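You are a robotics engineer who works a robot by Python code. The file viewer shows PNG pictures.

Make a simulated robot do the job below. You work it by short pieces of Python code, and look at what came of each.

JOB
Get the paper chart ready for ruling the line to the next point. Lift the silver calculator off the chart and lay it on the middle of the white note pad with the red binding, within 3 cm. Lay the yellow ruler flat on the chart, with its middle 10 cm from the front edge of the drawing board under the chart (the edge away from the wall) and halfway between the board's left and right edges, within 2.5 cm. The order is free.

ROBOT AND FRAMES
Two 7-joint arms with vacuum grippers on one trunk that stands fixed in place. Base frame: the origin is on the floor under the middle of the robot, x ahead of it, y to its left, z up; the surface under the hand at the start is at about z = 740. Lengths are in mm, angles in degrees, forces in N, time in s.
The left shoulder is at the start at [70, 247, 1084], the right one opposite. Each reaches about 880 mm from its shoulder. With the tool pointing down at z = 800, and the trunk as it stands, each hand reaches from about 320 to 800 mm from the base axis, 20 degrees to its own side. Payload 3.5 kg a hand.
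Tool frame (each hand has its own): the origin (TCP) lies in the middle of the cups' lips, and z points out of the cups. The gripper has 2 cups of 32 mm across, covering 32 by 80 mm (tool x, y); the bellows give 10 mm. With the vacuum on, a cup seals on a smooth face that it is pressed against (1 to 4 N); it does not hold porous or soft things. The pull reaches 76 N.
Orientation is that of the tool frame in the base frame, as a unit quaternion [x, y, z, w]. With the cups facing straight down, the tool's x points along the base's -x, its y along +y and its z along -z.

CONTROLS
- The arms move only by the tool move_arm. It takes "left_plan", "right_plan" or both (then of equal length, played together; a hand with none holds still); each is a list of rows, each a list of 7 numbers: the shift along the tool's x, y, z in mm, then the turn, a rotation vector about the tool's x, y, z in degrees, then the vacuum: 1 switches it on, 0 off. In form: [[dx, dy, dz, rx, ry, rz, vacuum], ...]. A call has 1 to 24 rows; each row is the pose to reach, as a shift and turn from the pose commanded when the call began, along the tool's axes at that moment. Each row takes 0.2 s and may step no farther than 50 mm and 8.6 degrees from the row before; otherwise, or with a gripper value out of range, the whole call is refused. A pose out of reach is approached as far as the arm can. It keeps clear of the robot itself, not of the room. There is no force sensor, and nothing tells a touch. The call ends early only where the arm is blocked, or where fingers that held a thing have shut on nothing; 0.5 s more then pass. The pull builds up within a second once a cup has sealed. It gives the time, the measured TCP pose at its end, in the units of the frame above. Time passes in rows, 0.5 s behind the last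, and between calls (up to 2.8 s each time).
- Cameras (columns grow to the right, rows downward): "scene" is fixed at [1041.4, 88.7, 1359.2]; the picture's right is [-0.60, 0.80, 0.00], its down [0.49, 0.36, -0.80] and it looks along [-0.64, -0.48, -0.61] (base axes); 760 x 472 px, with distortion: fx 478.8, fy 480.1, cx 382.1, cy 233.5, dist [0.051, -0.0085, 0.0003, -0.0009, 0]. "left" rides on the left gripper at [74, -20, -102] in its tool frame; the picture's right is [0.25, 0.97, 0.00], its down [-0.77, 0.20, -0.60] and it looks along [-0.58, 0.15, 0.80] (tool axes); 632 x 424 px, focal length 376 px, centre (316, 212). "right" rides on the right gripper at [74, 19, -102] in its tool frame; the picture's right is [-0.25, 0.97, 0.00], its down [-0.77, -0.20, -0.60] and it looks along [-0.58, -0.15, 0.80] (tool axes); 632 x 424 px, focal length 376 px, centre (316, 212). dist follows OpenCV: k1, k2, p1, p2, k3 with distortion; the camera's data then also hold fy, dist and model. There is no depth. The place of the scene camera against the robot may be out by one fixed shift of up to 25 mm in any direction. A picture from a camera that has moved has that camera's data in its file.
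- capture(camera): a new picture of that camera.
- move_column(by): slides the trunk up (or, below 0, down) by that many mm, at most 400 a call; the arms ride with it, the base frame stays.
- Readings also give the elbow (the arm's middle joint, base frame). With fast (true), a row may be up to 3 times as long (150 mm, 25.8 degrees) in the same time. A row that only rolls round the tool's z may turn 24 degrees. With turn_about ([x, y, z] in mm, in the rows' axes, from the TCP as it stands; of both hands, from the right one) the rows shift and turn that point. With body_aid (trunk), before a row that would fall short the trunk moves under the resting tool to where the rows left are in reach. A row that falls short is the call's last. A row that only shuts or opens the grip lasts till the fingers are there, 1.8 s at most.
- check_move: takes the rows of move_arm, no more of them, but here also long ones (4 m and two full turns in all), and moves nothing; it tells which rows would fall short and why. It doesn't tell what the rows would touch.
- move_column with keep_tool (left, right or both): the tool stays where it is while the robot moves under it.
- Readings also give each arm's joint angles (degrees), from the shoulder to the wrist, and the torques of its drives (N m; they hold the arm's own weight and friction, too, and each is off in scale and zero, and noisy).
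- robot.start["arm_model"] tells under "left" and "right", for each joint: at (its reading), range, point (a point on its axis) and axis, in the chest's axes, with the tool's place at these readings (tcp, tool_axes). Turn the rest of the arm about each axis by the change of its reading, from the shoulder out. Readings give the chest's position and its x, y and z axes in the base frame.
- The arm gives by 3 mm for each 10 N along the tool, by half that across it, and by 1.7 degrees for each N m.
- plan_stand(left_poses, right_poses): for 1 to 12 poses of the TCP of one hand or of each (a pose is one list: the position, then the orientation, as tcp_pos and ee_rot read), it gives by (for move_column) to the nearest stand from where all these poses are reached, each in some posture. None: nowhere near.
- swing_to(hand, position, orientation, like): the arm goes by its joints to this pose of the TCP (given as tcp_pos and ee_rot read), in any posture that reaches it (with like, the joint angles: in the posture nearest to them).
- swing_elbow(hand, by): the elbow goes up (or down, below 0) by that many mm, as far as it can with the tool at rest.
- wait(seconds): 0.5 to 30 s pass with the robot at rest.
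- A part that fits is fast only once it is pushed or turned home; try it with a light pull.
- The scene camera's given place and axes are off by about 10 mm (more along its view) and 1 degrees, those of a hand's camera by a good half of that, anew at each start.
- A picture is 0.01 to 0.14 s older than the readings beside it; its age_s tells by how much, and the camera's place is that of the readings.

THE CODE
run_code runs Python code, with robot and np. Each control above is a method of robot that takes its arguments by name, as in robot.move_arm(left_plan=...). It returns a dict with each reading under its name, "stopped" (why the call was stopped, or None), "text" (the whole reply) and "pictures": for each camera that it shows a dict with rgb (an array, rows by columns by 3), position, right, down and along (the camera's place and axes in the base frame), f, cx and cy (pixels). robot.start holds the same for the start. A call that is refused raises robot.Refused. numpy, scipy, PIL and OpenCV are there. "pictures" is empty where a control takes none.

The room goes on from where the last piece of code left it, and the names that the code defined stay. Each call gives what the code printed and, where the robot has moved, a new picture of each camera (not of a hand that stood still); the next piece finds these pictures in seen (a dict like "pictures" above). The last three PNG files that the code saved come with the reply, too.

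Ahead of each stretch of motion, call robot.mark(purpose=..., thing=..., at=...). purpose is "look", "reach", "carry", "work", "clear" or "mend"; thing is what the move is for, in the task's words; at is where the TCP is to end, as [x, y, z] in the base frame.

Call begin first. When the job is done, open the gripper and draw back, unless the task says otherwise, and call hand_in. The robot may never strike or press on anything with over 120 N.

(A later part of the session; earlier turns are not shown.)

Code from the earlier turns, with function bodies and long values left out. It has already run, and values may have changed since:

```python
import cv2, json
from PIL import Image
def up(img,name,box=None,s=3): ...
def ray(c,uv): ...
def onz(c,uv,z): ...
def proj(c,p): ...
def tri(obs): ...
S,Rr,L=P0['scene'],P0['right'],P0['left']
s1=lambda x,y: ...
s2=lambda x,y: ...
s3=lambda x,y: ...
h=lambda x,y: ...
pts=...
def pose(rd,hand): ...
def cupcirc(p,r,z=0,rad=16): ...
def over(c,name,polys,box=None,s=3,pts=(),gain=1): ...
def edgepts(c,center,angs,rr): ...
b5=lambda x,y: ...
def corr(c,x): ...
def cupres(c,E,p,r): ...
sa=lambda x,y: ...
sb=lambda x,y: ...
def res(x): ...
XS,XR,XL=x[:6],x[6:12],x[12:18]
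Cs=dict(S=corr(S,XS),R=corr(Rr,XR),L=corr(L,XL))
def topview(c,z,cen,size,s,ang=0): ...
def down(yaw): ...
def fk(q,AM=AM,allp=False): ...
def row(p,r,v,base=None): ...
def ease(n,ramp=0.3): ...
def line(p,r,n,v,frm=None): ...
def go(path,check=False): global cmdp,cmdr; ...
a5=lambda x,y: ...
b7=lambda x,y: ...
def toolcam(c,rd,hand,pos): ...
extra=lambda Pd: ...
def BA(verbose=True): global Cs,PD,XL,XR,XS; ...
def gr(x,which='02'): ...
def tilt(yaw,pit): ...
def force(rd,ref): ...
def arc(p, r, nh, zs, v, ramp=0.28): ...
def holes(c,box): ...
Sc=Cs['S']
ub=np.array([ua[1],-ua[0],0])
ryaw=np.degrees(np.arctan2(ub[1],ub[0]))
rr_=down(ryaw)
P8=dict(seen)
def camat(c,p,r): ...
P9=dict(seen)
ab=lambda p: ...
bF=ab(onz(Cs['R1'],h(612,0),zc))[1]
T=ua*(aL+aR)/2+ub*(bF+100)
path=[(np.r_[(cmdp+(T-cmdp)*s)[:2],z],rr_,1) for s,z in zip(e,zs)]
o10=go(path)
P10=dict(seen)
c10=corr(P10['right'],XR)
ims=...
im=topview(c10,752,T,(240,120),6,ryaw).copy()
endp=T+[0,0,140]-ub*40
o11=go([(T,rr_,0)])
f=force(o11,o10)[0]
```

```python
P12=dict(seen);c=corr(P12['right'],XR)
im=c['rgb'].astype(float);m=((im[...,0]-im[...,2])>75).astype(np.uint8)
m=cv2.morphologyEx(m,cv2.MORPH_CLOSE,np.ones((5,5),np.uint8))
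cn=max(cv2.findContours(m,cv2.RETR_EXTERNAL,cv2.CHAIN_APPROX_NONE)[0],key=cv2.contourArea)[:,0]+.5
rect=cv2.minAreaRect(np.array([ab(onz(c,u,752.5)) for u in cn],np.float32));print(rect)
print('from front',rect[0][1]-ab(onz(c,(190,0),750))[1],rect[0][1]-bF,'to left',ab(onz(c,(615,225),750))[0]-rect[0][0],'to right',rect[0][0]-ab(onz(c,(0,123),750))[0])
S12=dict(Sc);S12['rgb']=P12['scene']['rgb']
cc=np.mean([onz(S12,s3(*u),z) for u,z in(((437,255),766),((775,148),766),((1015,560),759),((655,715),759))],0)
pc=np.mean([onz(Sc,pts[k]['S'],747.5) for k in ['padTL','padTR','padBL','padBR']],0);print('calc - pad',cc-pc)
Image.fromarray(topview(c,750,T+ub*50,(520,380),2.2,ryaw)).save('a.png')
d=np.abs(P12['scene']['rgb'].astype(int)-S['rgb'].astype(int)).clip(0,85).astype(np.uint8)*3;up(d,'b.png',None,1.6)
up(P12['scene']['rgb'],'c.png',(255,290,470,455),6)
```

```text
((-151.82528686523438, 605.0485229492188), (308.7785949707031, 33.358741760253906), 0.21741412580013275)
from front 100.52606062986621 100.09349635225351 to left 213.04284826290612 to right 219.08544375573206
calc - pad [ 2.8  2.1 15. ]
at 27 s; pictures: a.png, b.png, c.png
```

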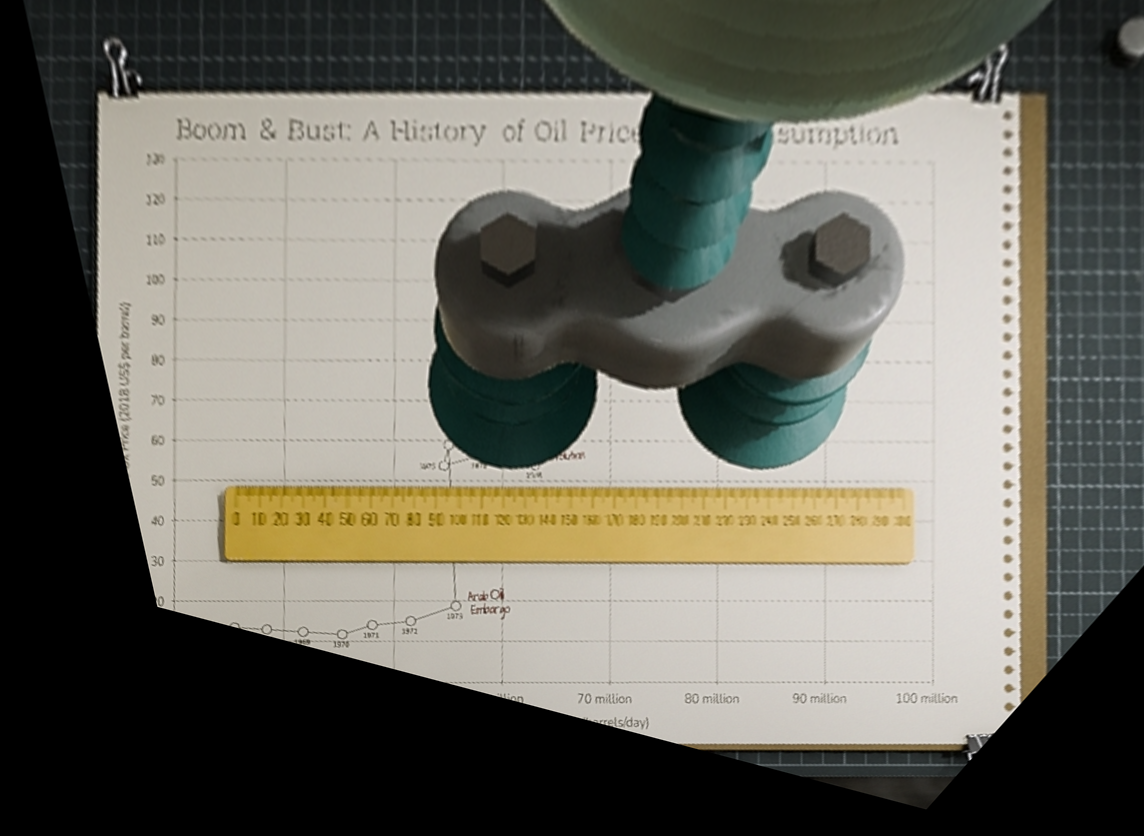

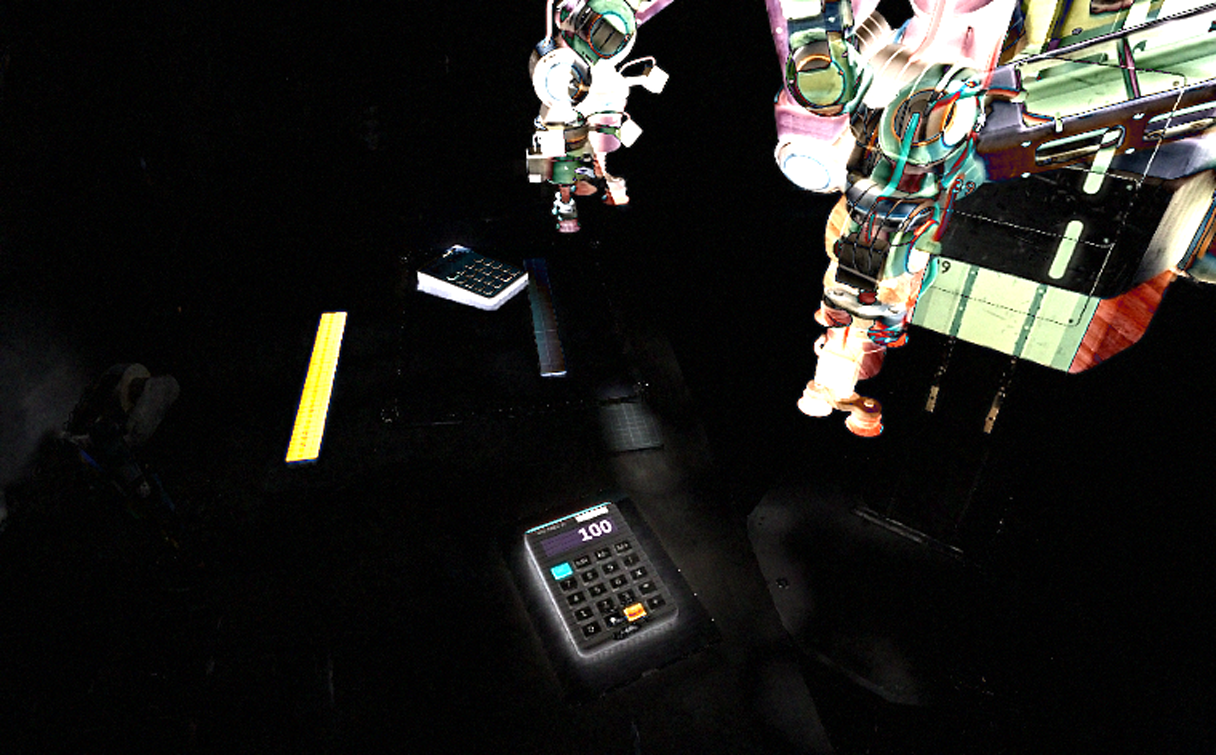

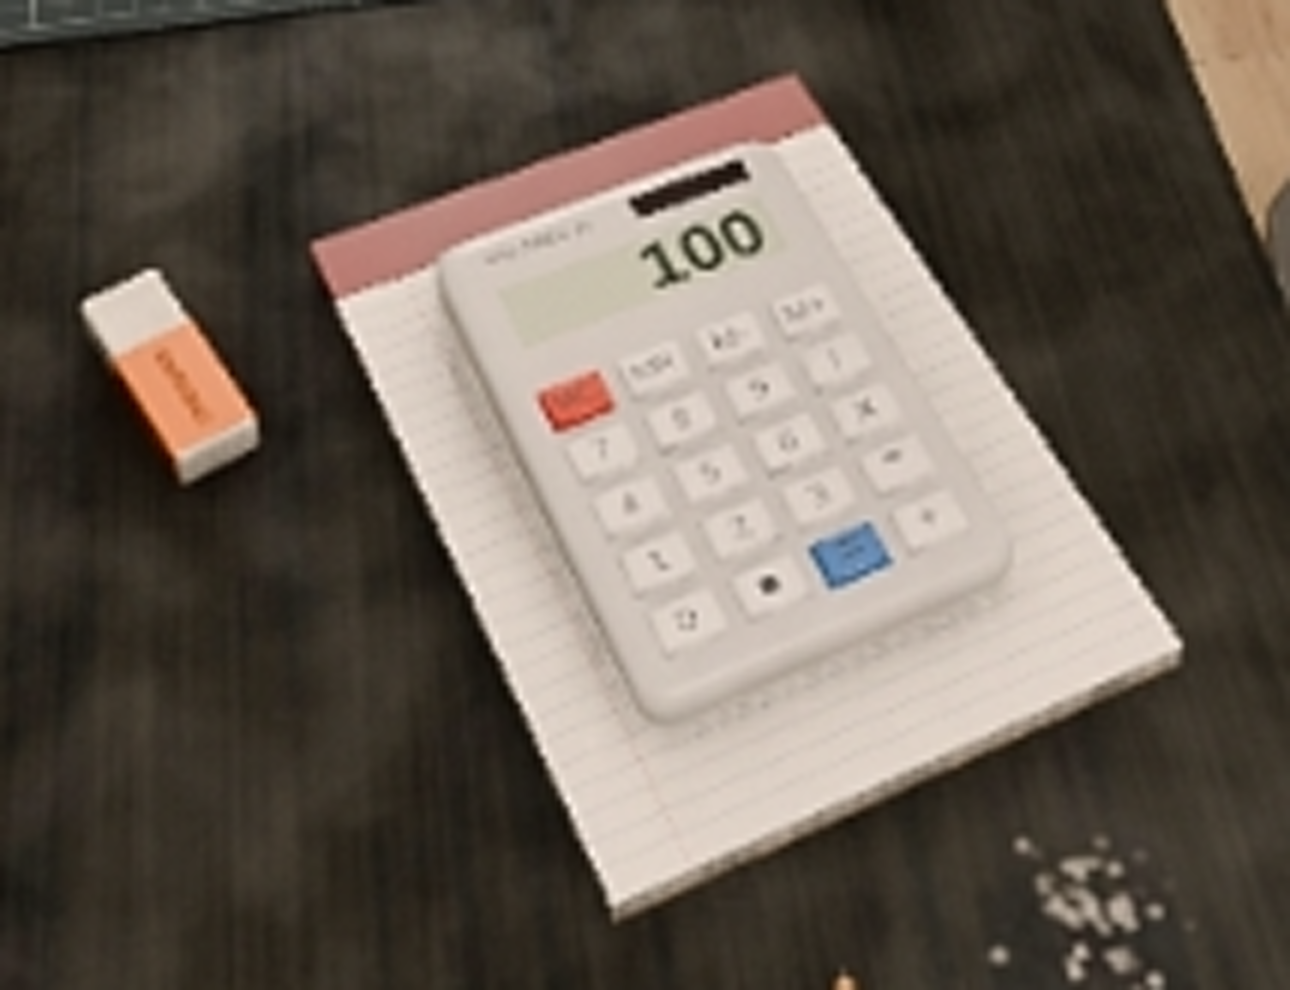

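Request:
hand_in()

```text
Handed in.
```

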